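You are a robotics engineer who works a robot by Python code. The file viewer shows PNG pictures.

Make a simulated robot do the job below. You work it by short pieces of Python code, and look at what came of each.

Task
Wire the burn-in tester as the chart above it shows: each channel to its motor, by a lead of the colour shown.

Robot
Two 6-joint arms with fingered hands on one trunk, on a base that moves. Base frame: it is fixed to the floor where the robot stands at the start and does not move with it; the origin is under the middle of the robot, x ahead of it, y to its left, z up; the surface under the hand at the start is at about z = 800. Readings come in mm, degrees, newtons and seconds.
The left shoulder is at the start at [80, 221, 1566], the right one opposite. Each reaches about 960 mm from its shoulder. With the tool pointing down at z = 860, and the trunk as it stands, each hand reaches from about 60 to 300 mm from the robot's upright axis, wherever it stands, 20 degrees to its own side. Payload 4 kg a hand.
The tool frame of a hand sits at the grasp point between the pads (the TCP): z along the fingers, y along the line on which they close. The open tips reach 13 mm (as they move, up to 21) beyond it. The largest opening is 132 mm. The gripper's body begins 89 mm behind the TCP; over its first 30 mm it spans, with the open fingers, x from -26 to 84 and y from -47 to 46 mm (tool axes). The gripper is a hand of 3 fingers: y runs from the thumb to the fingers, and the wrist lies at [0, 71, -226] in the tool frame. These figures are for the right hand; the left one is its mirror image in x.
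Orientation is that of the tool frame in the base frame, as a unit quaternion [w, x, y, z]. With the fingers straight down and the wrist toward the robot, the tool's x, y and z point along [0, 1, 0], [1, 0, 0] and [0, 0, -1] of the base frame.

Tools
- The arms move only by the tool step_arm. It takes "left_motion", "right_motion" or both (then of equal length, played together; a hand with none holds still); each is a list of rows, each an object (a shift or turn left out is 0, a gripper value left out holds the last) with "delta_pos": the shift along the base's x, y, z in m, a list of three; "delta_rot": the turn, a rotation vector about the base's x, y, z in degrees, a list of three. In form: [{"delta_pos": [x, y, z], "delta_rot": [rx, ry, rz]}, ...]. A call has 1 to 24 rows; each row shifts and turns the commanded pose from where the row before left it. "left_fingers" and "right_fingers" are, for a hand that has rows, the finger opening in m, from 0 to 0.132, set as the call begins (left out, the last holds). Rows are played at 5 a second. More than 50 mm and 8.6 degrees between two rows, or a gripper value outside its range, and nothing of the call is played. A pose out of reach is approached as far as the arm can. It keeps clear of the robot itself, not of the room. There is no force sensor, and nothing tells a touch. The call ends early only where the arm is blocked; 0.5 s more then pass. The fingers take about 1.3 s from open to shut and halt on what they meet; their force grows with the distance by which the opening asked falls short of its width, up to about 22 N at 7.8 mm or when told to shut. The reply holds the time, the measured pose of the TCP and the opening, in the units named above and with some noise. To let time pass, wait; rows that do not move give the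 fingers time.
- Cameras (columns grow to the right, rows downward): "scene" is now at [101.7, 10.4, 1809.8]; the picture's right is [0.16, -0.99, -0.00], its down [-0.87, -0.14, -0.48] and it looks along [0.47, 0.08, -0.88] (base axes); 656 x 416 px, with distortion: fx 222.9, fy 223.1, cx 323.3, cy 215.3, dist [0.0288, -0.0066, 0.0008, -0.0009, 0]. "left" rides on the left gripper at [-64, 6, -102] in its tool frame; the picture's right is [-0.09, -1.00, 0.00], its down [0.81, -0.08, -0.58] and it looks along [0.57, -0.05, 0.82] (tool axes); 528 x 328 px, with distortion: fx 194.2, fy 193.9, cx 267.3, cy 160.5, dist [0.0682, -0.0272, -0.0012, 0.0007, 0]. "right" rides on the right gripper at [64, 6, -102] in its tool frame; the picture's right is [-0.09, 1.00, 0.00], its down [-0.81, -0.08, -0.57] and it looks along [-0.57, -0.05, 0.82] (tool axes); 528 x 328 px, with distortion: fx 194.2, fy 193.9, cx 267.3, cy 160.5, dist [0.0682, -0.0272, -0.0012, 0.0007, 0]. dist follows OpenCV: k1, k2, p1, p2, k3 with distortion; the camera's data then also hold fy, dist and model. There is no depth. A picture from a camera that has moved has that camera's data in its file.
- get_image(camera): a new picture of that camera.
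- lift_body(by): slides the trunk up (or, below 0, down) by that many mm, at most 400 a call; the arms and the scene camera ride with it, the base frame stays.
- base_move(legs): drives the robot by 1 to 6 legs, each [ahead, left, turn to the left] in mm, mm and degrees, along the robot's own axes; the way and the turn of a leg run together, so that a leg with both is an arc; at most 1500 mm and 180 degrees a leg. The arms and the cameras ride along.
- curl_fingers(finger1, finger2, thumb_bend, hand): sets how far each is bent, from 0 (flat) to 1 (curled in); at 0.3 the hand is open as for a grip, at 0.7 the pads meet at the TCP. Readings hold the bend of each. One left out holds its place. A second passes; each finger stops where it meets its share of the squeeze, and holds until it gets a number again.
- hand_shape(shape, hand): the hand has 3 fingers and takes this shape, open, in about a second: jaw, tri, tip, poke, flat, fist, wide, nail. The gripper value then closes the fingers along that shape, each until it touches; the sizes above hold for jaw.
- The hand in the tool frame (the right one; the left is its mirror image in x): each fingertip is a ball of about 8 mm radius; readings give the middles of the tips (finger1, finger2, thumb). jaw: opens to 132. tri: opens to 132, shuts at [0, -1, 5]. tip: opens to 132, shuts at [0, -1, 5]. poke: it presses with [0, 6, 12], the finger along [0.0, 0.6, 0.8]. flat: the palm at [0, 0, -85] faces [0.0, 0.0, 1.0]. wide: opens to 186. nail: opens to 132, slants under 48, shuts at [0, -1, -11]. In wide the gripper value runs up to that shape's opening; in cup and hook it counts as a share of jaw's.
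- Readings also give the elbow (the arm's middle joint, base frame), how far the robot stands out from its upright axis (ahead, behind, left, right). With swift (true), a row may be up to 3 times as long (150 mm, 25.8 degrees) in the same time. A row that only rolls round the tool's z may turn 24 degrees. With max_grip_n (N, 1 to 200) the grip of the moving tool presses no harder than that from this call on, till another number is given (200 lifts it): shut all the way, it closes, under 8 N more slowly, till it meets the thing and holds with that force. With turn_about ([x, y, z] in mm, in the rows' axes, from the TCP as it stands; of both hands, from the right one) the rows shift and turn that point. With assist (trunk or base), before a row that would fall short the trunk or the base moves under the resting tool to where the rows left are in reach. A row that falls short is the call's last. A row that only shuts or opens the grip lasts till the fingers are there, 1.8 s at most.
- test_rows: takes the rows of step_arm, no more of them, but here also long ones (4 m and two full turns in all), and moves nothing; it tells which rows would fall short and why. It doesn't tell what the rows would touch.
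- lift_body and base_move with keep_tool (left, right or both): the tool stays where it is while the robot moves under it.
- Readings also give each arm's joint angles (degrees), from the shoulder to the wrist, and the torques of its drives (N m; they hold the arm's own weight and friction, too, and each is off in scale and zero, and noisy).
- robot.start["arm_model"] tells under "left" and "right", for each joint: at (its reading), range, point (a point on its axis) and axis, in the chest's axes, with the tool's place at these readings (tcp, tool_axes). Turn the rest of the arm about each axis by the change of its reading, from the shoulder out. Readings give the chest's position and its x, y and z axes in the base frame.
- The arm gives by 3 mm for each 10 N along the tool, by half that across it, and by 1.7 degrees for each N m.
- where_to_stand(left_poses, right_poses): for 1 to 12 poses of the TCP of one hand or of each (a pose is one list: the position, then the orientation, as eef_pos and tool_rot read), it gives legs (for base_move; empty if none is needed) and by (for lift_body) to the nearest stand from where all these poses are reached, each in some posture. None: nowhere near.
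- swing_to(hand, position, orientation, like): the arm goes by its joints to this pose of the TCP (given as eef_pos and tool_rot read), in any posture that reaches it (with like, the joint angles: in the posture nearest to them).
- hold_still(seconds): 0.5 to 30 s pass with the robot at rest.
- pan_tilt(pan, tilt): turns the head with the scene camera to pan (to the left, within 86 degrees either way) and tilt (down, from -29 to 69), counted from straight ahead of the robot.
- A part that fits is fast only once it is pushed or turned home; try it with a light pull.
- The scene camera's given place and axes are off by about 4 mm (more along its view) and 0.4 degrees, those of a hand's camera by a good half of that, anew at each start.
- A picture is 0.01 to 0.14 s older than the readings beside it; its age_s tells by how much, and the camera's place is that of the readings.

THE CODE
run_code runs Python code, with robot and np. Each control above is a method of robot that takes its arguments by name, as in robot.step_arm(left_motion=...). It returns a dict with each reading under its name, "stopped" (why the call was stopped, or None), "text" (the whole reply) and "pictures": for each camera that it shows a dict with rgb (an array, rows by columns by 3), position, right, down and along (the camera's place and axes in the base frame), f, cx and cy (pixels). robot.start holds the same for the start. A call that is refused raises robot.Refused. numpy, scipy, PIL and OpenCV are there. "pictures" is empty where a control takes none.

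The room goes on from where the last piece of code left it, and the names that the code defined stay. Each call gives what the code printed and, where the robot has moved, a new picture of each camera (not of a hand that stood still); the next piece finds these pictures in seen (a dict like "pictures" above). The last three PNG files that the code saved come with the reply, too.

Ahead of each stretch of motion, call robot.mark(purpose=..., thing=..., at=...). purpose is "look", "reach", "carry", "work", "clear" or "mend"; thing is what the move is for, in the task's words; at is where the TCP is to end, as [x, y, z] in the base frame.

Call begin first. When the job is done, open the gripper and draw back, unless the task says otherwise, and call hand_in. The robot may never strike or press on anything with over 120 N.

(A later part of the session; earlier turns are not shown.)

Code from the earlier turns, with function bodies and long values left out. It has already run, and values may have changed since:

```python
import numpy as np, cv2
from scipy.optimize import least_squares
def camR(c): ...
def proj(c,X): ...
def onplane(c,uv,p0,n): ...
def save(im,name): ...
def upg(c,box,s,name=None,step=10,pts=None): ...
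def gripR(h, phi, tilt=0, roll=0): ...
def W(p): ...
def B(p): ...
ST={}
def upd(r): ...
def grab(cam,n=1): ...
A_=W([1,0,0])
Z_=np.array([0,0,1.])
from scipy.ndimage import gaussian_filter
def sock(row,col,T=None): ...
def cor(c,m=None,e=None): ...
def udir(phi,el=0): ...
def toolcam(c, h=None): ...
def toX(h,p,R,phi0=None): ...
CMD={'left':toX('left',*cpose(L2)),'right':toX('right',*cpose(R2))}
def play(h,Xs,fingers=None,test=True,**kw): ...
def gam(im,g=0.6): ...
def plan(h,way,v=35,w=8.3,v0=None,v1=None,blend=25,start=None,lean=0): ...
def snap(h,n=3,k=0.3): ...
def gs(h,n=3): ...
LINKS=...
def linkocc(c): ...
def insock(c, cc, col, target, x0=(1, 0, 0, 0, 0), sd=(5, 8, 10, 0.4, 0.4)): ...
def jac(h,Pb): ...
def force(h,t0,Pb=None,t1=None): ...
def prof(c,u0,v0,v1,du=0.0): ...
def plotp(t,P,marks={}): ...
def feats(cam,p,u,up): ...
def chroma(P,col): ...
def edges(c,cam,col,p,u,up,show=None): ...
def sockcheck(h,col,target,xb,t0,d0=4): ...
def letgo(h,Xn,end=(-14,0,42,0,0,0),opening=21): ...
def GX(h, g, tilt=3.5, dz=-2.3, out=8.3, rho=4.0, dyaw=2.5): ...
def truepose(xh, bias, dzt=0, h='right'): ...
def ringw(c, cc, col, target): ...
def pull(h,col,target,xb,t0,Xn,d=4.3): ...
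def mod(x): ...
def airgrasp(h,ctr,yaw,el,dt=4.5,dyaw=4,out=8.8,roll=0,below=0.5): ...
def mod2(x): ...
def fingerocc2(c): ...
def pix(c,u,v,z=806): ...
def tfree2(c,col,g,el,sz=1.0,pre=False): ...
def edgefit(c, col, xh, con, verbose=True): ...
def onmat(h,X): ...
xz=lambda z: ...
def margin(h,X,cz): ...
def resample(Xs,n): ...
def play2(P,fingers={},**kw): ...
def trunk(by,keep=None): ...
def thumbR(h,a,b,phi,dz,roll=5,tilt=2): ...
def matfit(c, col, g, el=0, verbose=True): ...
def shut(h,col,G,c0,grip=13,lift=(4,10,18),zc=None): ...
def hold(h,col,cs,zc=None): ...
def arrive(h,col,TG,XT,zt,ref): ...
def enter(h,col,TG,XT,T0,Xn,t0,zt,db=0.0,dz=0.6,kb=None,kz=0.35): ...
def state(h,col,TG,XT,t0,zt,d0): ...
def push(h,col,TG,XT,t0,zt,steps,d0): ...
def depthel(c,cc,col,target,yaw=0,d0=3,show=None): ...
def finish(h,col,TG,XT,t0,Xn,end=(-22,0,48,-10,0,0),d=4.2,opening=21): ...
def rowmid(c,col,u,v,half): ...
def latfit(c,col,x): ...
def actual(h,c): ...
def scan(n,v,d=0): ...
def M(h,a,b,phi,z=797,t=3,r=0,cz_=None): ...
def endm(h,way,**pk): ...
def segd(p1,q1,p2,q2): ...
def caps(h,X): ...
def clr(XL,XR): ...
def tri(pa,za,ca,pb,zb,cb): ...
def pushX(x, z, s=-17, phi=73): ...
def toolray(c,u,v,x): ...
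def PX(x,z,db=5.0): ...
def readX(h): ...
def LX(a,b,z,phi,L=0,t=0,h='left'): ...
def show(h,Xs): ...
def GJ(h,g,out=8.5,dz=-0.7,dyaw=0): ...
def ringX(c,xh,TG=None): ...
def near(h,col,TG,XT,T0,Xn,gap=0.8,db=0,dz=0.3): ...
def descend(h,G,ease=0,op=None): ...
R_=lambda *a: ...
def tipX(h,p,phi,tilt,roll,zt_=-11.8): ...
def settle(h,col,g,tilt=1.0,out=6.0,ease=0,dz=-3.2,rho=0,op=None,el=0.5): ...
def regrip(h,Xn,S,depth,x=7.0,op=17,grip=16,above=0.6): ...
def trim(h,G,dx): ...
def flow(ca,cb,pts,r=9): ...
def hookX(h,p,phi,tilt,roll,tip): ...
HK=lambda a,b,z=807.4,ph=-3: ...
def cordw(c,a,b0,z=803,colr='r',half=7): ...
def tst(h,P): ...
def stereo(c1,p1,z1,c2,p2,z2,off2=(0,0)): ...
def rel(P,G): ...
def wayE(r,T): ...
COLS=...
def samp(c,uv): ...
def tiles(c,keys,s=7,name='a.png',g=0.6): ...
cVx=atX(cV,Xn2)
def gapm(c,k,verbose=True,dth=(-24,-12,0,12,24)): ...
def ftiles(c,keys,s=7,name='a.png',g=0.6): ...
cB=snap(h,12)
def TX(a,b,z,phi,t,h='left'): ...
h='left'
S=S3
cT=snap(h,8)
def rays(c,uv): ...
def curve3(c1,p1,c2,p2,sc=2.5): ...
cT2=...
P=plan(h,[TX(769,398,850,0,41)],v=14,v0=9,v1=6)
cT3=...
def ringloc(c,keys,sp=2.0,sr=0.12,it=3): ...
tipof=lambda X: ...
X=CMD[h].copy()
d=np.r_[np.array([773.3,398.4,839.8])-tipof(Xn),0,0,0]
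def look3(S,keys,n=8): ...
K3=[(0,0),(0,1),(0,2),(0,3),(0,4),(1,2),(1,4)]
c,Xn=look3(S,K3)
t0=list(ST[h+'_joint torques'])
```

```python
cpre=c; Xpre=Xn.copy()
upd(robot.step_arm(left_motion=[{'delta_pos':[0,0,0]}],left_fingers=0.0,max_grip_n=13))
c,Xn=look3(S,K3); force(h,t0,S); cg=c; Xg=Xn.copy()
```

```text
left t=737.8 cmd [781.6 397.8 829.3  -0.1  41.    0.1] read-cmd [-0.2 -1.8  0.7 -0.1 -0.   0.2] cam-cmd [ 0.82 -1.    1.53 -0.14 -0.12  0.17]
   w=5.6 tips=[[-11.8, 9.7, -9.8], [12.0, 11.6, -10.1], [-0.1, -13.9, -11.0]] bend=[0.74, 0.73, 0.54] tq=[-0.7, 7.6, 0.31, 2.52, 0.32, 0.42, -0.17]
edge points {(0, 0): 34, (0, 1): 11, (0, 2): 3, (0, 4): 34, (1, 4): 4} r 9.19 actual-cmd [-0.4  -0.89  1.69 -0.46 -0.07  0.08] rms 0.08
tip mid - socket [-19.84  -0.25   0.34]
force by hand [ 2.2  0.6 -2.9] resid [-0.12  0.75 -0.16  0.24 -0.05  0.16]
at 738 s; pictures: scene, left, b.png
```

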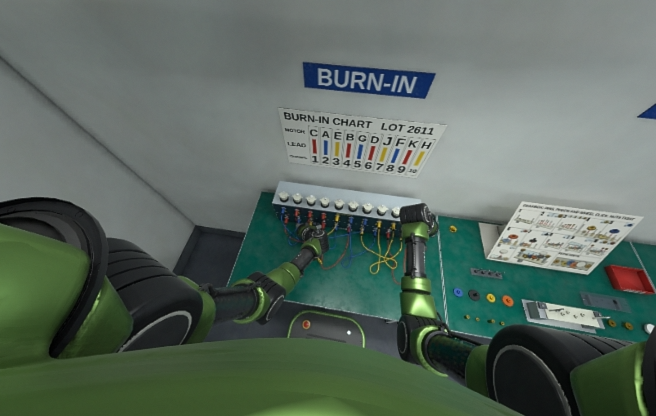

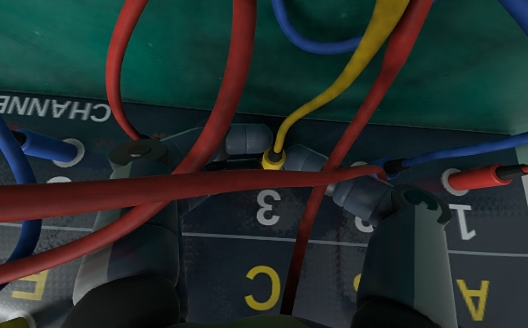

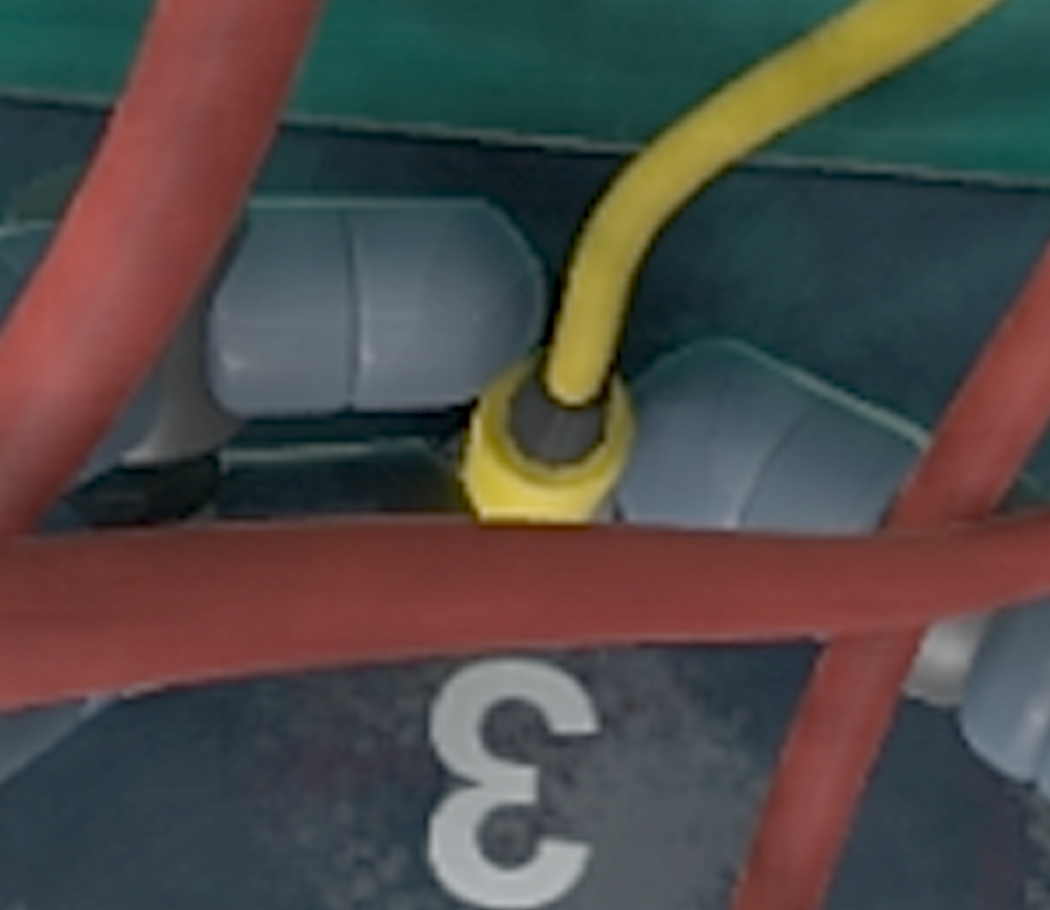

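```python
t0=list(ST[h+'_joint torques'])
robot.mark(purpose='work',thing='press the yellow plug of channel 3 home',at=W(CMD[h][:3]+[6,0,1]).round().tolist())
X=CMD[h].copy(); play(h,[X,X+[2,0,0.3,0,0,0],X+[4,0,0.6,0,0,0]],test=False)
c,Xn=look3(S,K3); force(h,t0,S)
```

```text
left t=738.8 cmd [785.6 397.8 829.9  -0.1  41.    0.1] read-cmd [-2.6 -2.3 -0.8 -0.3  0.1  0.3] cam-cmd [-1.81 -2.13  0.8  -0.27  0.01  0.26]
   w=5.6 tips=[[-12.3, 6.8, -11.6], [12.2, 11.2, -11.1], [0.8, -10.7, -14.0]] bend=[0.75, 0.73, 0.56] tq=[0.07, 11.96, -0.9, 3.53, -0.21, 0.53, 0.38]
edge points {(0, 0): 33, (0, 1): 9, (0, 4): 34, (1, 4): 3} r 9.17 actual-cmd [-2.55 -1.21  1.01 -0.43  0.08  0.2 ] rms 0.06
tip mid - socket [-18.01  -0.59   0.25]
force by hand [5.5 1.6 0.6] resid [ 0.4  -0.82  0.85 -0.09  0.04 -0.16]
at 739 s; pictures: scene, b.png
```

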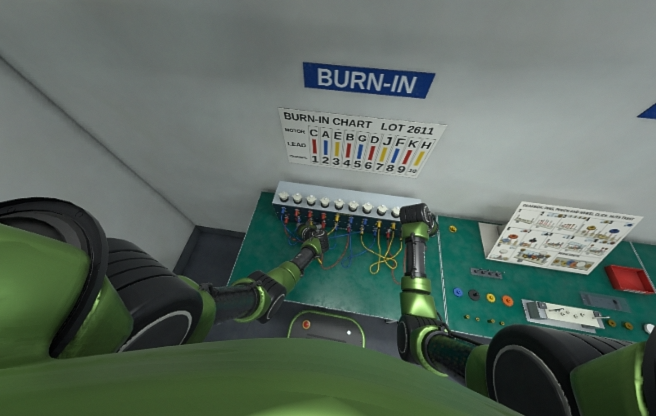

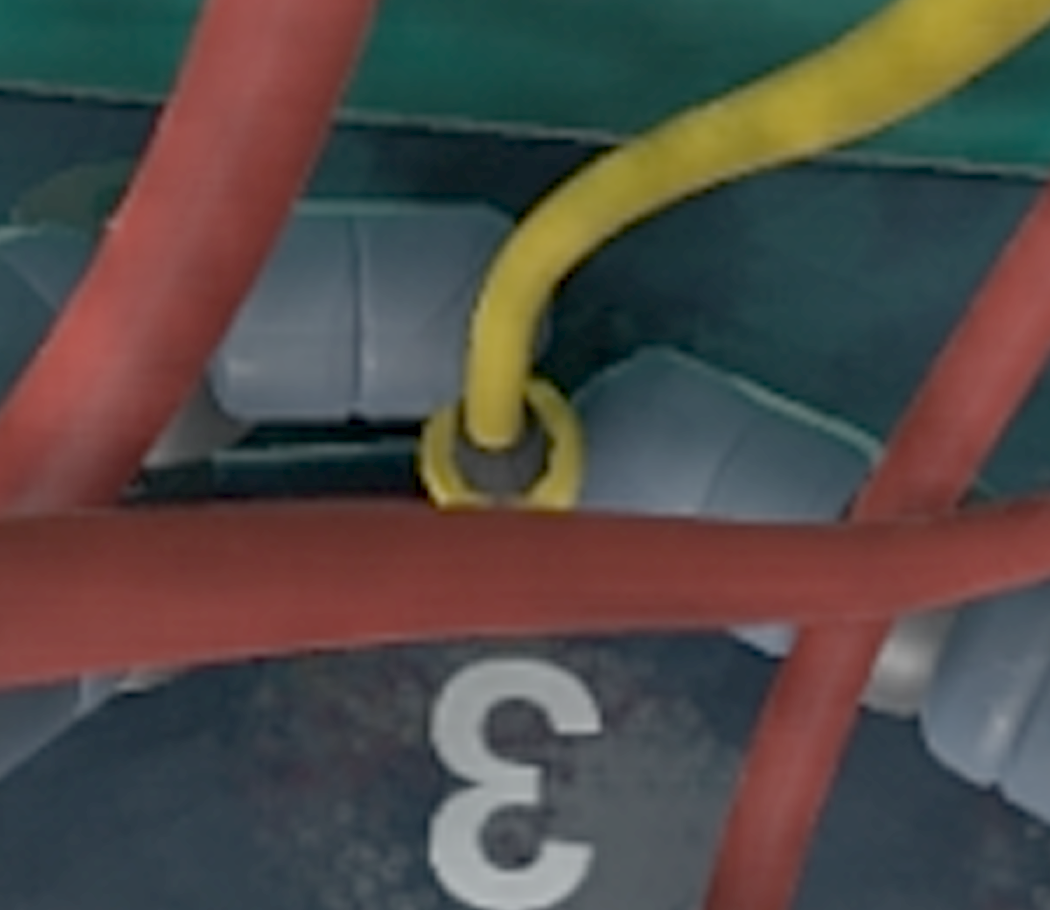

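```python
def tail(c,keys,uv7,gap,org=(195,95),s=7,S=None):
    Xn,cc=ringloc(c,keys); uv=np.array(uv7,float)/s+org-0.5
    for g_ in gap:
        q=B(onplane(cc,np.array([uv]),W(S+[-25-g_,0,0]),A_)[0]); print('  gap',g_,'rear face centre - axis',(q-S)[1:].round(2))
tail(cpre,K3,(550,414),(0,1.5),S=S)
tail(cg,K3,(555,416),(0,1.5),S=S)
tail(c,K3,(502,455),(0,1.5),S=S)
save(gam(upg(c,(0,0,528,328),2.5,step=0),0.6),'a.png')
```

```text
edge points {(0, 0): 33, (0, 1): 9, (0, 2): 8, (0, 4): 28, (1, 4): 4} r 9.15 actual-cmd [-4.21 -0.51  1.18 -0.38 -0.09  0.22] rms 0.06
Traceback (most recent call last):
  File "code481", line 5, in <module>
    tail(cpre,K3,(550,414),(0,1.5),S=S)
    ~~~~^^^^^^^^^^^^^^^^^^^^^^^^^^^^^^^
  File "code481", line 4, in tail
    q=B(onplane(cc,np.array([uv]),W(S+[-25-g_,0,0]),A_)[0]); print('  gap',g_,'rear face centre - axis',(q-S)[1:].round(2))
  File "code8", line 5, in B
    def B(p): return np.asarray(p,float)@RB       # world -> bench
                     ~~~~~~~~~~~~~~~~~~~^~~
ValueError: matmul: Input operand 0 does not have enough dimensions (has 0, gufunc core with signature (n?,k),(k,m?)->(n?,m?) requires 1)
at 739 s; pictures: none, as the robot has not moved
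```

```python
def tail(c,keys,uv7,gap,org=(195,95),s=7,S=None):
    Xn,cc=ringloc(c,keys); uv=np.array(uv7,float)/s+org-0.5
    for g_ in gap:
        q=B(np.ravel(onplane(cc,np.array([uv]),W(S+[-25-g_,0,0]),A_))); print('  gap',g_,'rear face centre - axis',(q-S)[1:].round(2))
tail(cpre,K3,(550,414),(0,1.5),S=S)
tail(cg,K3,(555,416),(0,1.5),S=S)
tail(c,K3,(502,455),(0,1.5),S=S)
save(gam(upg(c,(0,0,528,328),2.5,step=0),0.6),'a.png')
```

```text
edge points {(0, 0): 33, (0, 1): 9, (0, 2): 8, (0, 4): 28, (1, 4): 4} r 9.15 actual-cmd [-4.21 -0.51  1.18 -0.38 -0.09  0.22] rms 0.06
  gap 0 rear face centre - axis [ 0.67 -2.26]
  gap 1.5 rear face centre - axis [ 0.56 -1.83]
edge points {(0, 0): 34, (0, 1): 11, (0, 2): 3, (0, 4): 34, (1, 4): 4} r 9.19 actual-cmd [-4.4  -0.89  1.09 -0.46 -0.07  0.08] rms 0.08
  gap 0 rear face centre - axis [ 0.73 -2.29]
  gap 1.5 rear face centre - axis [ 0.62 -1.86]
edge points {(0, 0): 33, (0, 1): 9, (0, 4): 34, (1, 4): 3} r 9.17 actual-cmd [-2.55 -1.21  1.01 -0.43  0.08  0.2 ] rms 0.06
  gap 0 rear face centre - axis [-3.57  1.48]
  gap 1.5 rear face centre - axis [-3.63  1.85]
at 739 s; pictures: a.png
```

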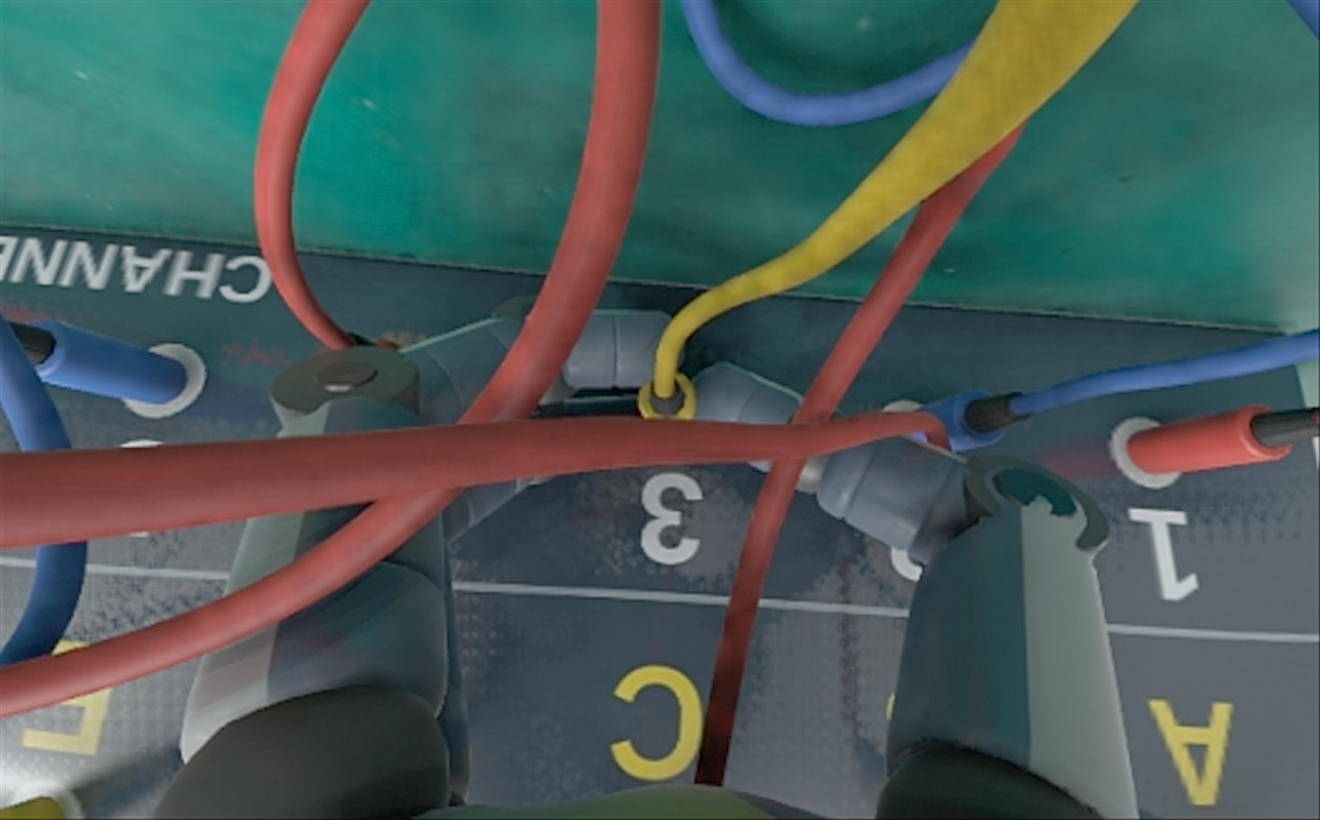

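```python
def about(X,Xa,P0,dphi,dt):
    # turn the hand (actual pose Xa) about P0; the command follows by the same step
    R0=gripR(h,*Xa[3:]); R1=gripR(h,Xa[3]+dphi,Xa[4]+dt,Xa[5]); p=P0+R1@R0.T@(Xa[:3]-P0)
    return X+np.r_[p-Xa[:3],dphi,dt,0]
X=CMD[h].copy(); Xn,_=ringloc(c,K3)
Y=about(X,Xn,S+[2,0,0],-7.5,3.2); print(X,Y)
play(h,[X+(Y-X)*s for s in (0,0.3,0.65,1)],test=False)
c,Xn=look3(S,K3); force(h,t0,S)
```

```text
edge points {(0, 0): 33, (0, 1): 9, (0, 4): 34, (1, 4): 3} r 9.17 actual-cmd [-2.55 -1.21  1.01 -0.43  0.08  0.2 ] rms 0.06
[785.57 397.77 829.86  -0.14  41.     0.07] [786.01 399.31 829.19  -7.64  44.2    0.07]
left t=739.9 cmd [786.  399.3 829.2  -7.6  44.2   0.1] read-cmd [-3.1 -0.1  0.3  0.1 -0.2  0.2] cam-cmd [-2.66 -0.64  1.63  0.22 -0.15  0.34]
   w=4.8 tips=[[-12.3, 6.8, -11.6], [11.6, 11.6, -9.6], [0.1, -10.7, -14.3]] bend=[0.75, 0.73, 0.56] tq=[0.91, 7.86, -0.77, 3.42, 0.11, 0.13, 0.07]
edge points {(0, 0): 30, (0, 1): 14, (0, 2): 9, (0, 4): 32, (1, 4): 10} r 9.14 actual-cmd [-2.02 -0.81  1.98 -0.12 -0.1   0.24] rms 0.05
tip mid - socket [-17.35   2.38   0.13]
force by hand [2.8 2.2 0.1] resid [-0.32  1.15 -0.18 -0.06 -0.05 -0.06]
at 740 s; pictures: scene, left, b.png
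```

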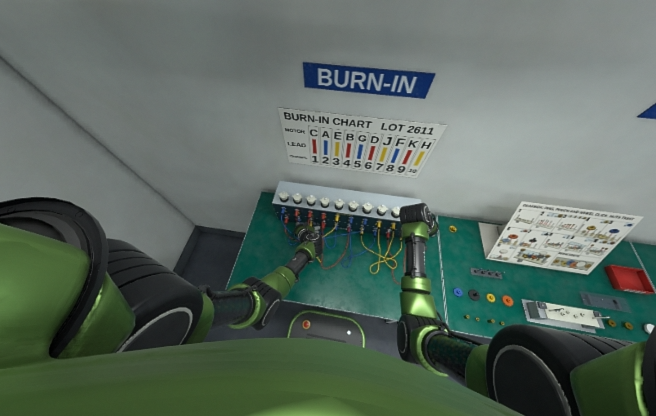

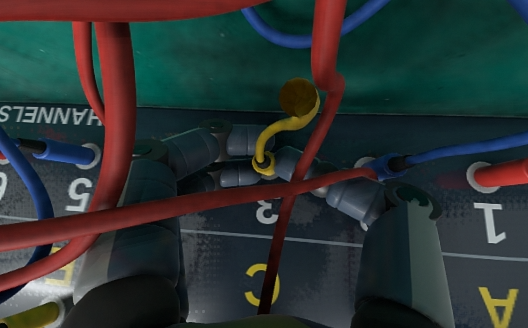

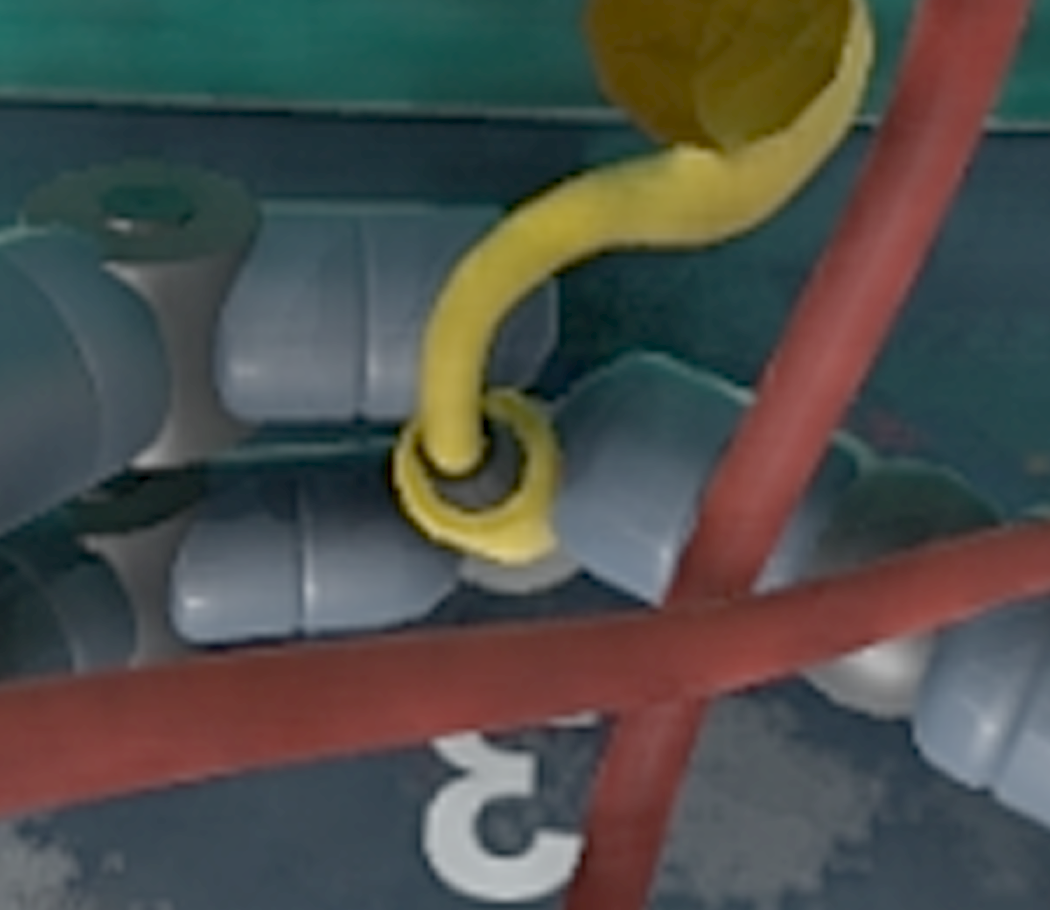

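```python
tail(c,K3,(475,467),(0,1.5),S=S)
def ovl(c,keys,S,box=(235,135,300,195),s=14,gap=0,tl=(0,0),name='a.png'):
    Xn,cc=ringloc(c,keys); im=gam(upg(c,box,s,step=0),0.55).copy(); tl=np.r_[0,tl]
    pts=[(S+[0,9.15*np.cos(t),9.15*np.sin(t)],(0,255,255)) for t in np.linspace(0,2*np.pi,31)]
    pts+=[(S+tl+[-25-gap,6*np.cos(t),6*np.sin(t)],(255,255,255)) for t in np.linspace(0,2*np.pi,25)]
    pts+=[(S+[-gap,6*np.cos(t),6*np.sin(t)],(255,0,255)) for t in np.linspace(0,2*np.pi,25)]
    pts+=[(S+tl*1.4+[-35-gap,3*np.cos(t),3*np.sin(t)],(0,255,0)) for t in np.linspace(0,2*np.pi,13)]
    for P_,colr in pts:
        uv=proj(cc,W(P_)); cv2.circle(im,(int((uv[0]-box[0]+0.5)*s),int((uv[1]-box[1]+0.5)*s)),2,colr,-1)
    save(im,name)
ovl(c,K3,S,tl=(-1.3,1.5))
```

```text
edge points {(0, 0): 30, (0, 1): 14, (0, 2): 9, (0, 4): 32, (1, 4): 10} r 9.14 actual-cmd [-2.02 -0.81  1.98 -0.12 -0.1   0.24] rms 0.05
  gap 0 rear face centre - axis [-1.64  2.06]
  gap 1.5 rear face centre - axis [-1.47  2.34]
edge points {(0, 0): 30, (0, 1): 14, (0, 2): 9, (0, 4): 32, (1, 4): 10} r 9.14 actual-cmd [-2.02 -0.81  1.98 -0.12 -0.1   0.24] rms 0.05
at 740 s; pictures: a.png
```

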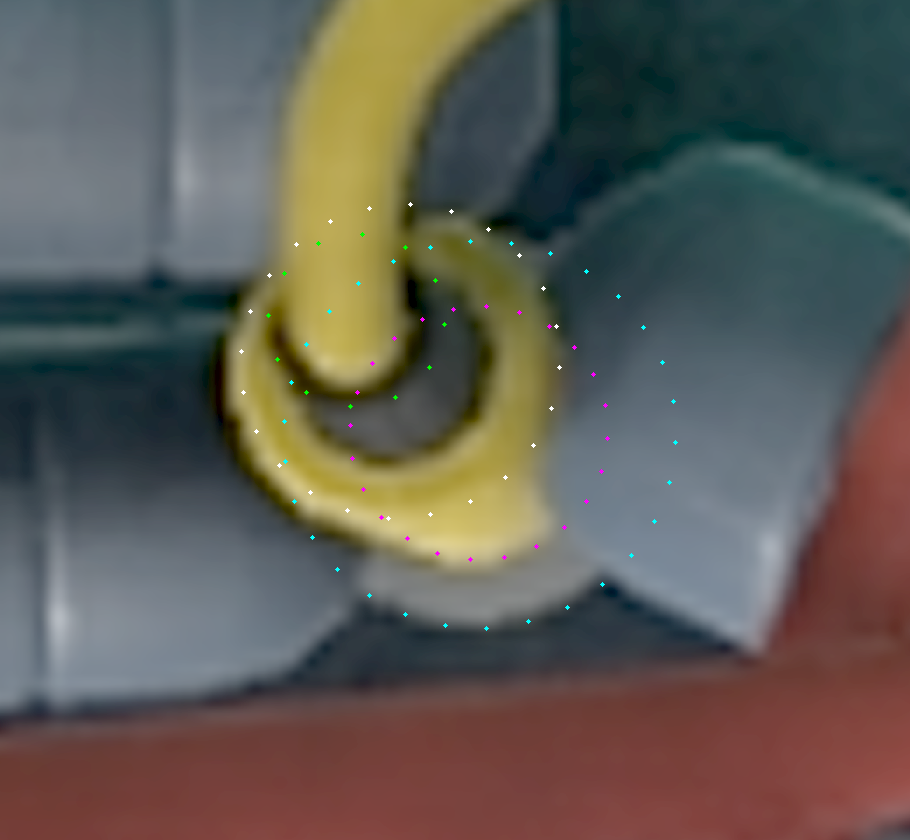

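```python
X=CMD[h].copy(); Y=about(X,Xn,S+[2,0,0],-2.5,1.0)+[3.2,0.2,-0.3,0,0,0]
play(h,[X+(Y-X)*s for s in (0,0.35,0.7,1)],test=False)
c,Xn=look3(S,K3); force(h,t0,S); ovl(c,K3,S,tl=(-0.8,1.2))
```

```text
left t=740.9 cmd [789.4 400.  828.7 -10.1  45.2   0.1] read-cmd [-4.  -1.2  0.7  0.1 -0.2  0.4] cam-cmd [-3.31 -1.58  1.85  0.12 -0.17  0.51]
   w=4.9 tips=[[-11.8, 6.6, -12.0], [12.1, 12.1, -11.7], [0.7, -8.8, -15.2]] bend=[0.76, 0.73, 0.56] tq=[1.89, 9.72, 0.22, 3.49, -0.02, 0.3, 0.35]
edge points {(0, 0): 30, (0, 1): 14, (0, 2): 6, (1, 4): 2} r 9.15 actual-cmd [-4.07 -0.74  1.92 -0.17 -0.12  0.42] rms 0.05
tip mid - socket [-16.08   3.47  -0.57]
force by hand [ 9.   2.9 -2.9] resid [-0.53  1.98  0.52 -0.05 -0.1  -0.19]
edge points {(0, 0): 30, (0, 1): 14, (0, 2): 6, (1, 4): 2} r 9.15 actual-cmd [-4.07 -0.74  1.92 -0.17 -0.12  0.42] rms 0.05
at 741 s; pictures: scene, b.png, a.png
```

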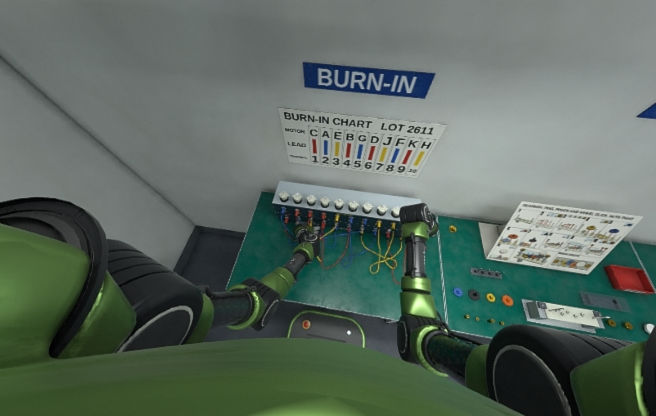

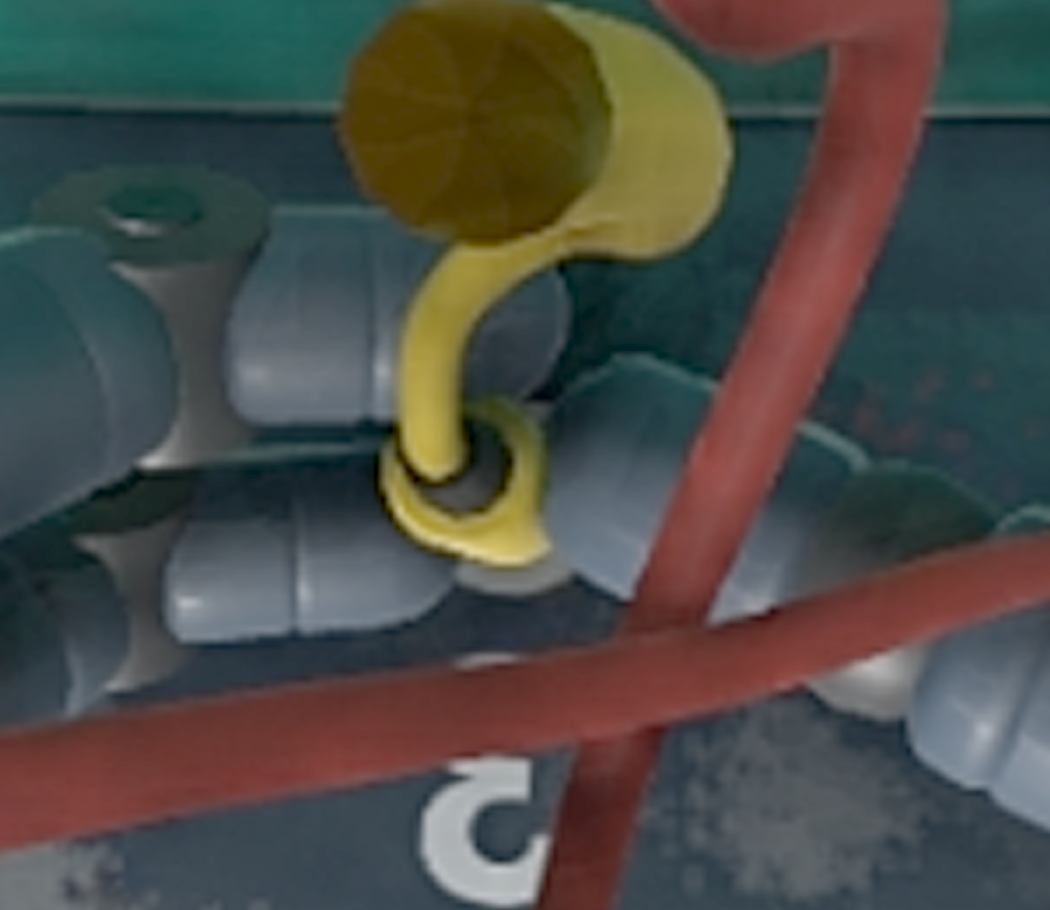

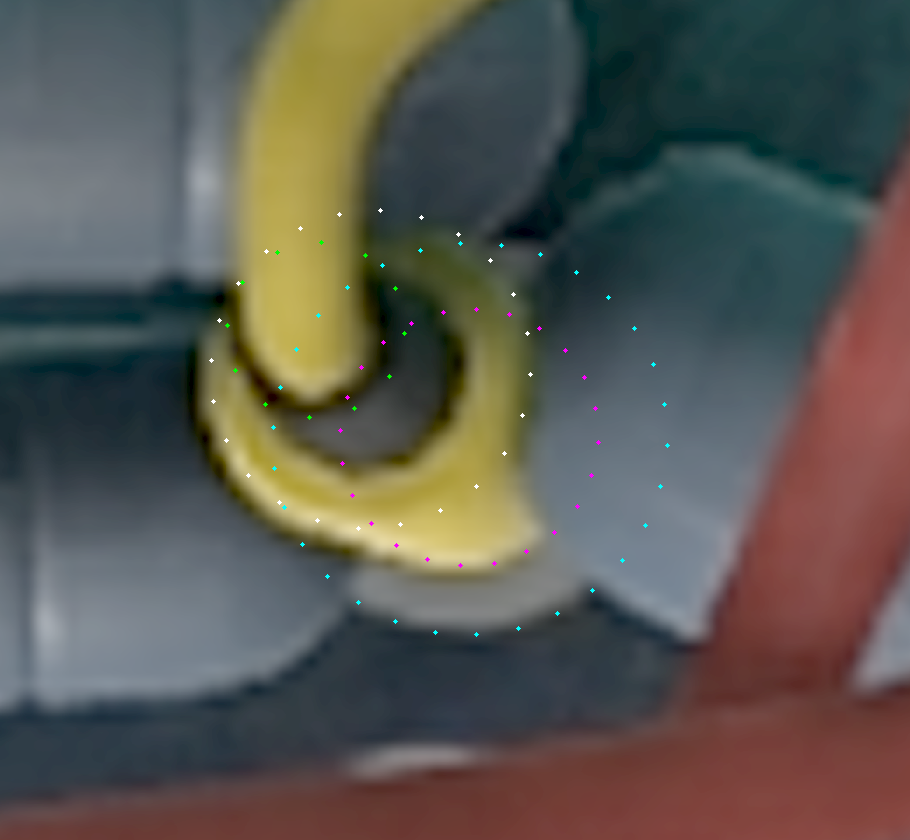

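```python
X=CMD[h].copy(); Y=X+[-4.2,-0.6,0.8,0,0,0]
robot.mark(purpose='clear',thing='yellow plug in channel 3',at=W(TX(748,398,880,0,41)[:3]).round().tolist())
play(h,[X,X+(Y-X)*0.6,Y,Y],fingers=24,test=False,max_grip_n=200)
P=plan(h,[TX(769,400,851,-5,43),TX(748,398,880,0,41)],v=14,v0=6,v1=8,blend=10)
play(h,P)
cU2=snap(h,10)
save(gam(upg(cU2,(0,0,528,328),2.5,step=0),0.6),'a.png')
save(np.hstack([gam(upg(q,(235,85,305,150),9,step=0),0.6) for q in (cT2,cU2)]),'b.png')
for q in (cT2,cU2):
    Xq,cq=ringloc(q,K3)
    for k in ((0,0),(0,2)): gapm(q,k)
```

```text
left t=743.9 cmd [755.7 397.4 871.1   0.   41.    0. ] read-cmd [ 0.1 -2.1 -1.2 -0.2  0.1 -0.3] cam-cmd [ 0.6   0.67  0.51 -0.24  0.11 -0.19]
   w=24.7 tips=[[-11.8, 19.7, -10.7], [12.1, 20.0, -10.8], [-0.3, -21.2, -12.0]] bend=[0.68, 0.68, 0.48] tq=[-1.61, 7.6, -0.34, 3.94, -0.18, -0.01, 0.08]
edge points {(0, 0): 34, (0, 1): 15, (0, 2): 32, (0, 3): 6, (1, 2): 23, (1, 4): 5} r 9.16 actual-cmd [-1.09 -0.06  1.15  0.01 -0.02  0.3 ] rms 0.07
ch1 slope 0.98 gap [0.6 0.7 0.4 0.5 0.2] median 0.51
ch3 slope 0.44 gap [20.5 21.7 23.2 15.6  1. ] median 20.52
edge points {(0, 0): 33, (0, 1): 23, (0, 2): 32, (0, 3): 9, (0, 4): 29, (1, 2): 25, (1, 4): 3} r 9.18 actual-cmd [-0.04 -0.19 -0.19 -0.35 -0.03 -0.15] rms 0.08
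ch1 slope 0.97 gap [0.4 0.5 0.5 0.5 0.5] median 0.46
ch3 slope 0.44 gap [19.  20.  -0.9 -0.7 -0. ] median -0.04
at 744 s; pictures: scene, left, a.png, b.png
```

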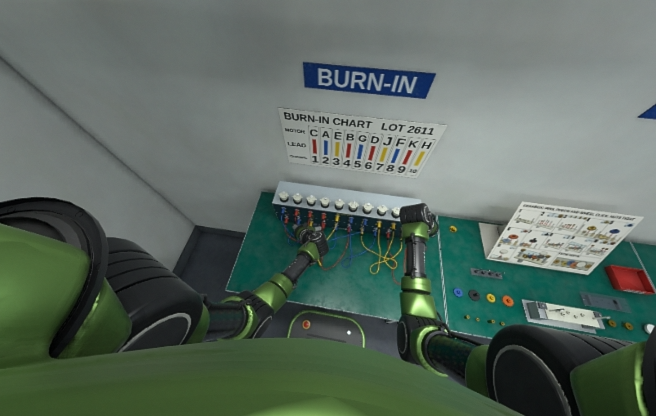

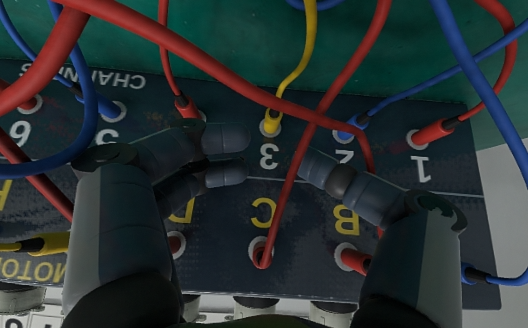

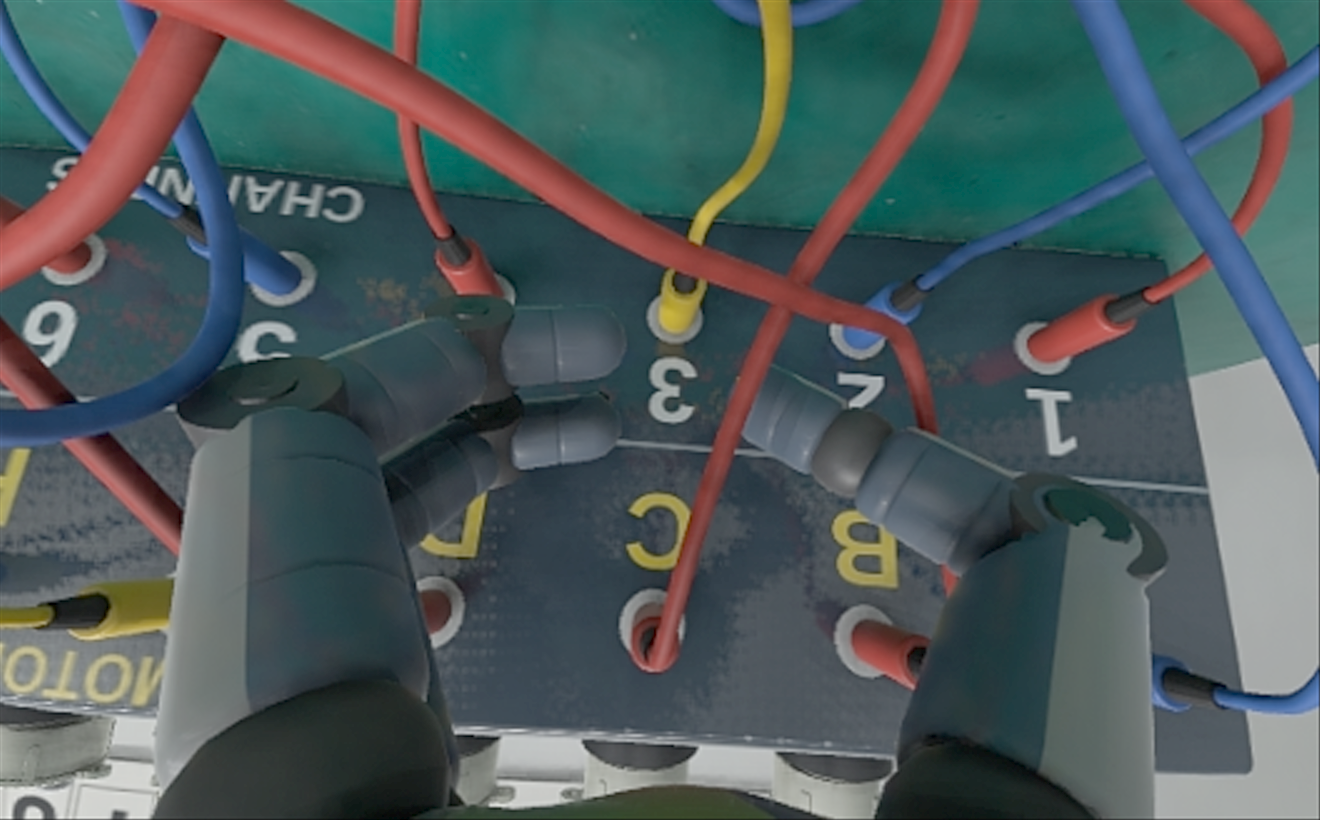

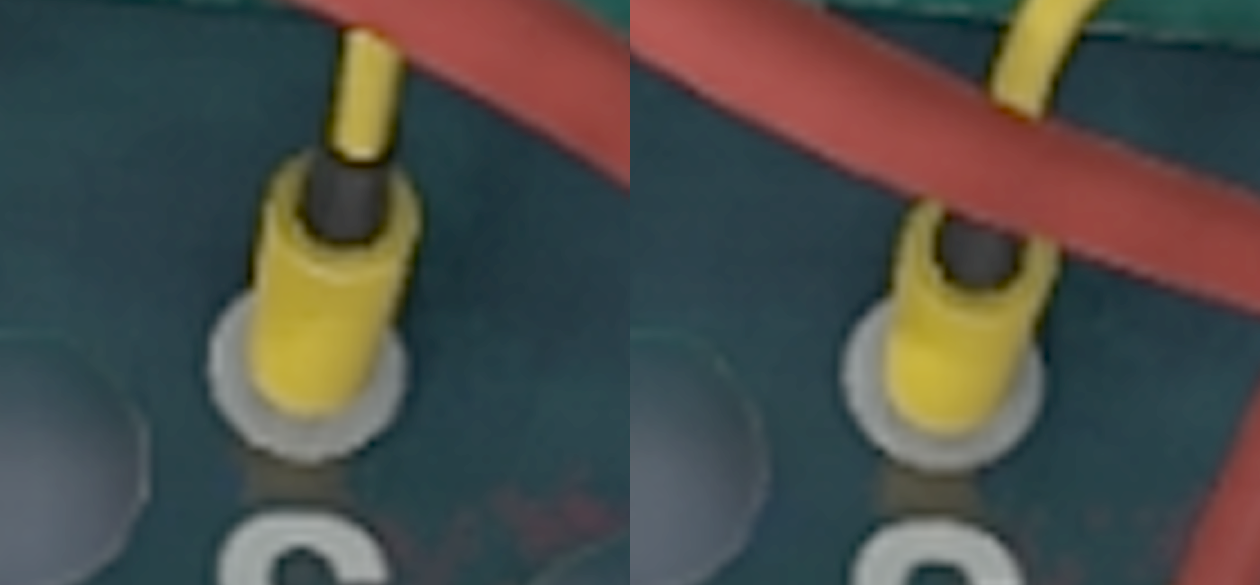

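```python
ALL=[(r,k) for r in (0,1) for k in range(10)]
VW={}
for nm,q in (('cV',cVx),('cB',cB),('cT',cT),('cT2',cT2),('cpre',cpre),('cU2',cU2)):
    Xq,cq=ringloc(q,ALL); VW[nm]=(q,cq)
def crop(nm,k,half=22,s=10):
    q,cq=VW[nm]; S_=B(sock(*k)); m=proj(cq,W(S_+[-20,0,0])); box=(int(m[0])-half,int(m[1])-half,int(m[0])+half,int(m[1])+half)
    return q,cq,S_,box
def drawfit(nm,k,x,half=26,s=8):
    q,cq,S_,box=crop(nm,k,half,s); im=gam(upg(q,box,s,step=0),0.55).copy()
    u=udir(x[1],x[2]); piv=S_+[2,0,0]; f0=piv-u*(2+x[0]); e1=np.cross(u,[0,0,1.]); e1/=np.linalg.norm(e1); e2=np.cross(u,e1)
    for t,r,colr in ((0,6,(255,0,255)),(25,6,(255,255,255)),(25,4,(255,255,255)),(35,3,(0,255,0))):
        for th in np.linspace(0,2*np.pi,17):
            uv=proj(cq,W(f0-u*t+r*(e1*np.cos(th)+e2*np.sin(th)))); cv2.circle(im,(int((uv[0]-box[0]+0.5)*s),int((uv[1]-box[1]+0.5)*s)),1,colr,-1)
    return im
def plugfit(k,names):
    S_=B(sock(*k)); col=COLS[k]; obs=[]; x=np.zeros(3)
    def frame(x):
        u=udir(x[1],x[2]); return S_+[2,0,0]-u*(2+x[0]),u
    def cost(x):
        f0,u=frame(x); tot=0
        for nm in names:
            q,cq=VW[nm]; o=B(np.array(cq['position'])); v=o-(f0-u*30); v-=u*(v@u); v/=np.linalg.norm(v); w=np.cross(u,v)
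            # dark relief against the coloured body and cord, and the two side edges of the body
            ins=[f0-u*t+r*(v*np.cos(th)+w*np.sin(th)) for t,r in ((26.2,3.9),(33.9,3.1)) for th in (-.6,-.3,0,.3,.6)]
            out=[f0-u*23.9+6*(v*np.cos(th)+w*np.sin(th)) for th in (-.4,-.2,0,.2,.4)]
            si=[f0-u*t+sg*w*5.2 for t in (8,12,16,20,23) for sg in (-1,1)]; so=[f0-u*t+sg*w*6.8 for t in (8,12,16,20,23) for sg in (-1,1)]
            g=lambda L:samp(q,proj(cq,np.array([W(p) for p in L])))
            tot+=-(chroma(g(si),col).mean()-chroma(g(so),col).mean())
        return tot
    best=min(((cost(np.array([0.3,y,e])),y,e) for y in np.arange(-9,9.1,1.5) for e in np.arange(-9,9.1,1.5)))
    from scipy.optimize import minimize
    f=minimize(lambda v:cost(np.array([0.3,*v])),best[1:],method='Nelder-Mead',options=dict(xatol=.1,fatol=.05))
    return f.x
for k in ((0,0),(0,4)): print(k,'yaw, elevation',plugfit(k,['cV','cT','cT2','cpre'] if k==(0,0) else ['cV','cB','cpre']).round(1))
```

```text
edge points {(0, 0): 32, (0, 1): 25, (0, 2): 34, (0, 3): 17, (0, 4): 14, (0, 5): 17, (1, 0): 6, (1, 1): 19, (1, 3): 34} r 9.14 actual-cmd [ 20.33  62.11  55.56  -5.68 -37.16   0.05] rms 0.16
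edge points {(0, 0): 35, (0, 1): 15, (0, 2): 29, (0, 3): 35, (0, 4): 21, (0, 5): 30, (0, 6): 13, (1, 1): 32, (1, 4): 21, (1, 5): 20} r 9.11 actual-cmd [-21.53  63.    99.8   -5.76 -32.51  -0.1 ] rms 0.18
edge points {(0, 0): 34, (0, 1): 32, (0, 2): 32, (0, 3): 34, (0, 4): 25, (0, 5): 36, (0, 6): 21, (1, 0): 34, (1, 1): 34, (1, 2): 29, (1, 4): 35, (1, 5): 35} r 9.20 actual-cmd [-21.22  -0.08  89.11   0.03   0.03   0.23] rms 0.10
edge points {(0, 0): 34, (0, 1): 15, (0, 2): 32, (0, 3): 6, (0, 5): 36, (1, 1): 34, (1, 2): 23, (1, 3): 27, (1, 4): 6} r 9.18 actual-cmd [-1.1  -0.06  1.19 -0.02 -0.08  0.3 ] rms 0.08
edge points {(0, 0): 33, (0, 1): 9, (0, 2): 8, (0, 4): 28, (1, 4): 4} r 9.15 actual-cmd [ 25.47  -0.13 -40.08  -0.37  -0.17   0.43] rms 0.06
edge points {(0, 0): 33, (0, 1): 23, (0, 2): 32, (0, 3): 9, (0, 4): 29, (0, 5): 27, (1, 1): 34, (1, 2): 25, (1, 3): 28, (1, 4): 4} r 9.19 actual-cmd [-0.04 -0.2  -0.22 -0.35  0.   -0.14] rms 0.09
(0, 0) yaw, elevation [3.2 0.9]
(0, 4) yaw, elevation [-1.4 -3.2]
at 744 s; pictures: none, as the robot has not moved
```

```python
r1=np.hstack([drawfit(nm,(0,0),[0,3.2,0.9]) for nm in ('cV','cT2','cpre')])
r2=np.hstack([drawfit('cV',(0,4),[0,-1.4,-3.2]),drawfit('cpre',(0,4),[0,-1.4,-3.2]),drawfit('cV',(0,1),[0,0,0])])
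save(np.vstack([r1,r2]),'a.png')
```

```text
at 744 s; pictures: a.png
```

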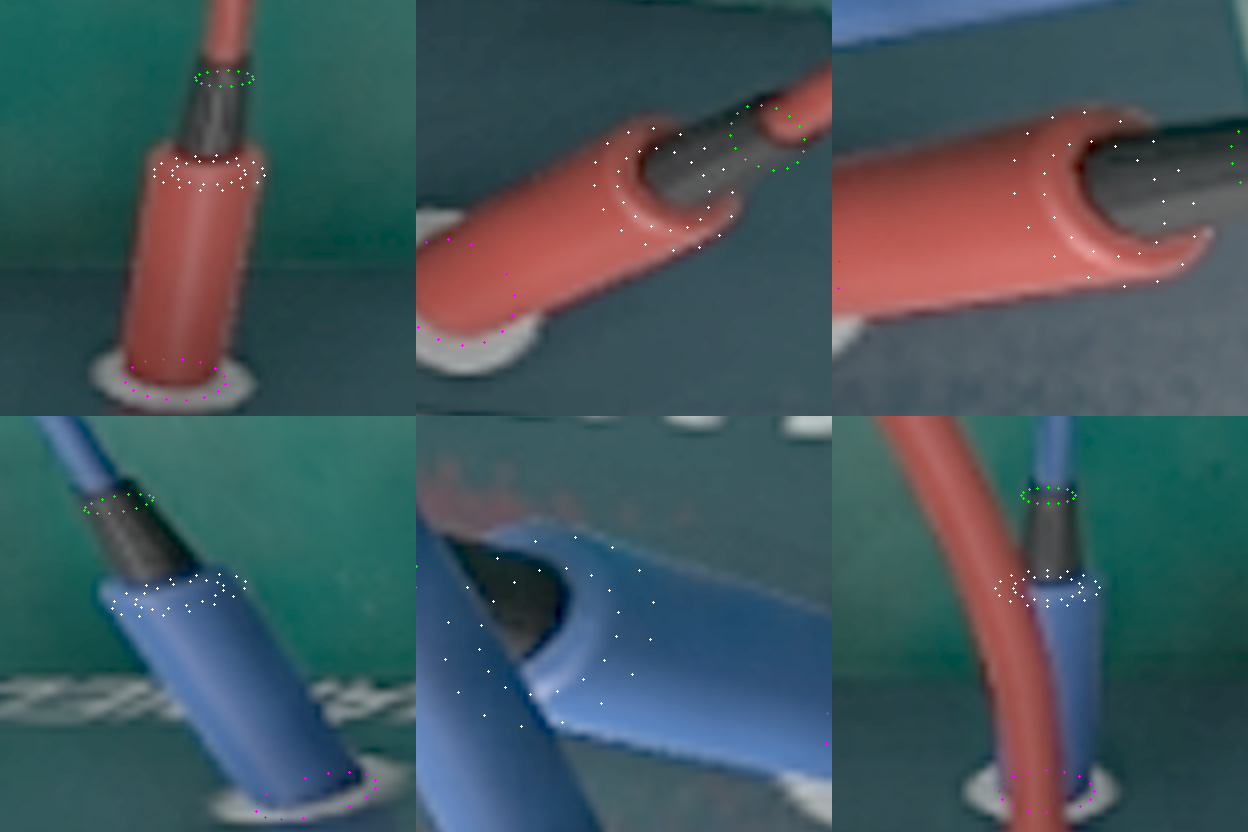

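```python
print(LINKS)
for r in (-60,-50,-40,40,50): print(r,gripR('left',-5,5,r).round(2).tolist())
cq=VW['cT'][1]; print('left end of the face',B(np.ravel(onplane(cq,np.array([[1131/2.5,462/2.5]]),W([795,0,0]),A_))),B(np.ravel(onplane(cq,np.array([[1079/2.5,100/2.5]]),W([795,0,0]),A_))))
```

```text
{'right': [[(375, 145), (430, 160), (426, 178), (457, 300), (462, 328), (340, 328), (350, 222), (333, 211), (305, 192), (308, 121), (343, 123)], [(97, 203), (126, 184), (200, 168), (232, 150), (245, 185), (172, 222), (198, 328), (100, 328)]]}
-60 [[1.0, -0.04, 0.01], [-0.01, -0.5, -0.87], [0.04, 0.87, -0.5]]
-50 [[1.0, -0.06, 0.02], [-0.02, -0.64, -0.77], [0.06, 0.77, -0.64]]
-40 [[1.0, -0.07, 0.03], [-0.03, -0.76, -0.65], [0.07, 0.64, -0.76]]
40 [[0.99, -0.07, 0.14], [-0.14, -0.76, 0.63], [0.07, -0.64, -0.76]]
50 [[0.99, -0.06, 0.15], [-0.15, -0.64, 0.75], [0.06, -0.77, -0.64]]
left end of the face [795.   570.97 961.8 ] [795.   571.36 801.33]
at 744 s; pictures: none, as the robot has not moved
```

```python
tc=toolcam(cB)
def tp(uv,x): return np.ravel(onplane(tc,np.array([uv])/2.5,np.array([x,0,0.]),np.array([1.,0,0]))).round(1)
print('finger DIP',tp((478,310),-21),'PIP',tp((272,383),-23),'PIP edge',tp((190,400),-23),tp((355,383),-23))
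print('thumb DIP',tp((848,450),0),'PIP',tp((1085,510),-11),'edge',tp((1157,555),-11))
tc=toolcam(cT)
print('finger base outline',tp((158,760),-20),tp((160,800),-20),'thumb',tp((1150,720),-10),tp((1152,815),-10))
```

```text
finger DIP [-21.   38.8 -17.5] PIP [-23.   54.5 -47.7] PIP edge [-23.   60.6 -52.4] [-23.   45.2 -46.2]
thumb DIP [  0.  -35.9 -24.1] PIP [-11.  -61.8 -47.4] edge [-11.  -66.6 -55.3]
finger base outline [-20.   37.9 -87.4] [-20.   36.1 -89.6] thumb [-10.  -48.6 -76.9] [-10.  -42.1 -85.2]
at 744 s; pictures: none, as the robot has not moved
```

```python
def TXr(a,b,z,phi,t,r):
    R=gripR('left',phi,t,r); return np.r_[np.array([a,b,z])-R@np.array([0,-0.6,-11.0]),phi,t,r]
csx=grab('scene',2); print('room corner',B(np.ravel(onplane(cor(csx),np.array([[195,226.]]),W([0,0,0]),Z_))),B(np.ravel(onplane(cor(csx),np.array([[175,268.]]),W([0,0,0]),Z_))))
# heading of the plug's axis for the grip: hand turned so that the finger side stands back from the panel
Gf=TXr(773,521.8,839.5,-3.5,9.5,-47); print(Gf); R=gripR('left',*Gf[3:]); print(R.round(3))
for nm,p in (('front tip',[12,19,-11]),('rear tip',[-12,19,-11]),('thumb',[0,-20,-12]),('front DIP',[12,39,-17.5]),('front PIP',[12,54.5,-47.7]),('front base',[12,28,-90]),('thumb PIP',[0,-62,-47]),('body corner',[26,46,-89]),('body corner2',[26,-47,-89]),('camera',[-84,6,-102]),('wrist',[0,71,-226])):
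    print(nm,(Gf[:3]+R@np.array(p)).round(0))
W1=[TX(739,399,915,0,41),TX(732,399,948,0,41),TX(724,402,978,0,40)]
W2=[TXr(712,500,990,-1,28,-14),TXr(722,590,945,-3,15,-34),TXr(752,590,862,-3.5,10,-46),TXr(768,556,842,-3.5,9.5,-47)]
P=plan('left',W1+W2,v=28,v0=10,v1=8,blend=25); show('left',P); print(tst('left',P)); print(len(P)); show('left',np.vstack([P,Gf]))
```

```text
room corner [ 997.32 1529.63    0.  ] [ 615.7  1522.92    0.  ]
[774.3  513.36 832.54  -3.5    9.5  -47.  ]
[[ 0.99 -0.04  0.12]
 [ 0.06 -0.68 -0.73]
 [ 0.11  0.73 -0.67]]
front tip [784. 509. 855.]
rear tip [760. 508. 852.]
thumb [774. 536. 826.]
front DIP [782. 500. 874.]
front PIP [778. 512. 906.]
front base [774. 561. 915.]
thumb PIP [771. 590. 819.]
body corner [787. 549. 929.]
body corner2 [791. 612. 861.]
camera [678. 579. 896.]
wrist [ 744.  630. 1036.]
17 rows, margins [49, 47, 45, 42, 39, 39, 42, 43, 43, 43, 42, 41, 42, 46, 43, 27, 17, 22] err 2.8
every row is in reach
18
18 rows, margins [49, 47, 45, 42, 39, 39, 42, 43, 43, 43, 42, 41, 42, 46, 43, 27, 17, 22, 16] err 2.8
at 744 s; pictures: scene
```

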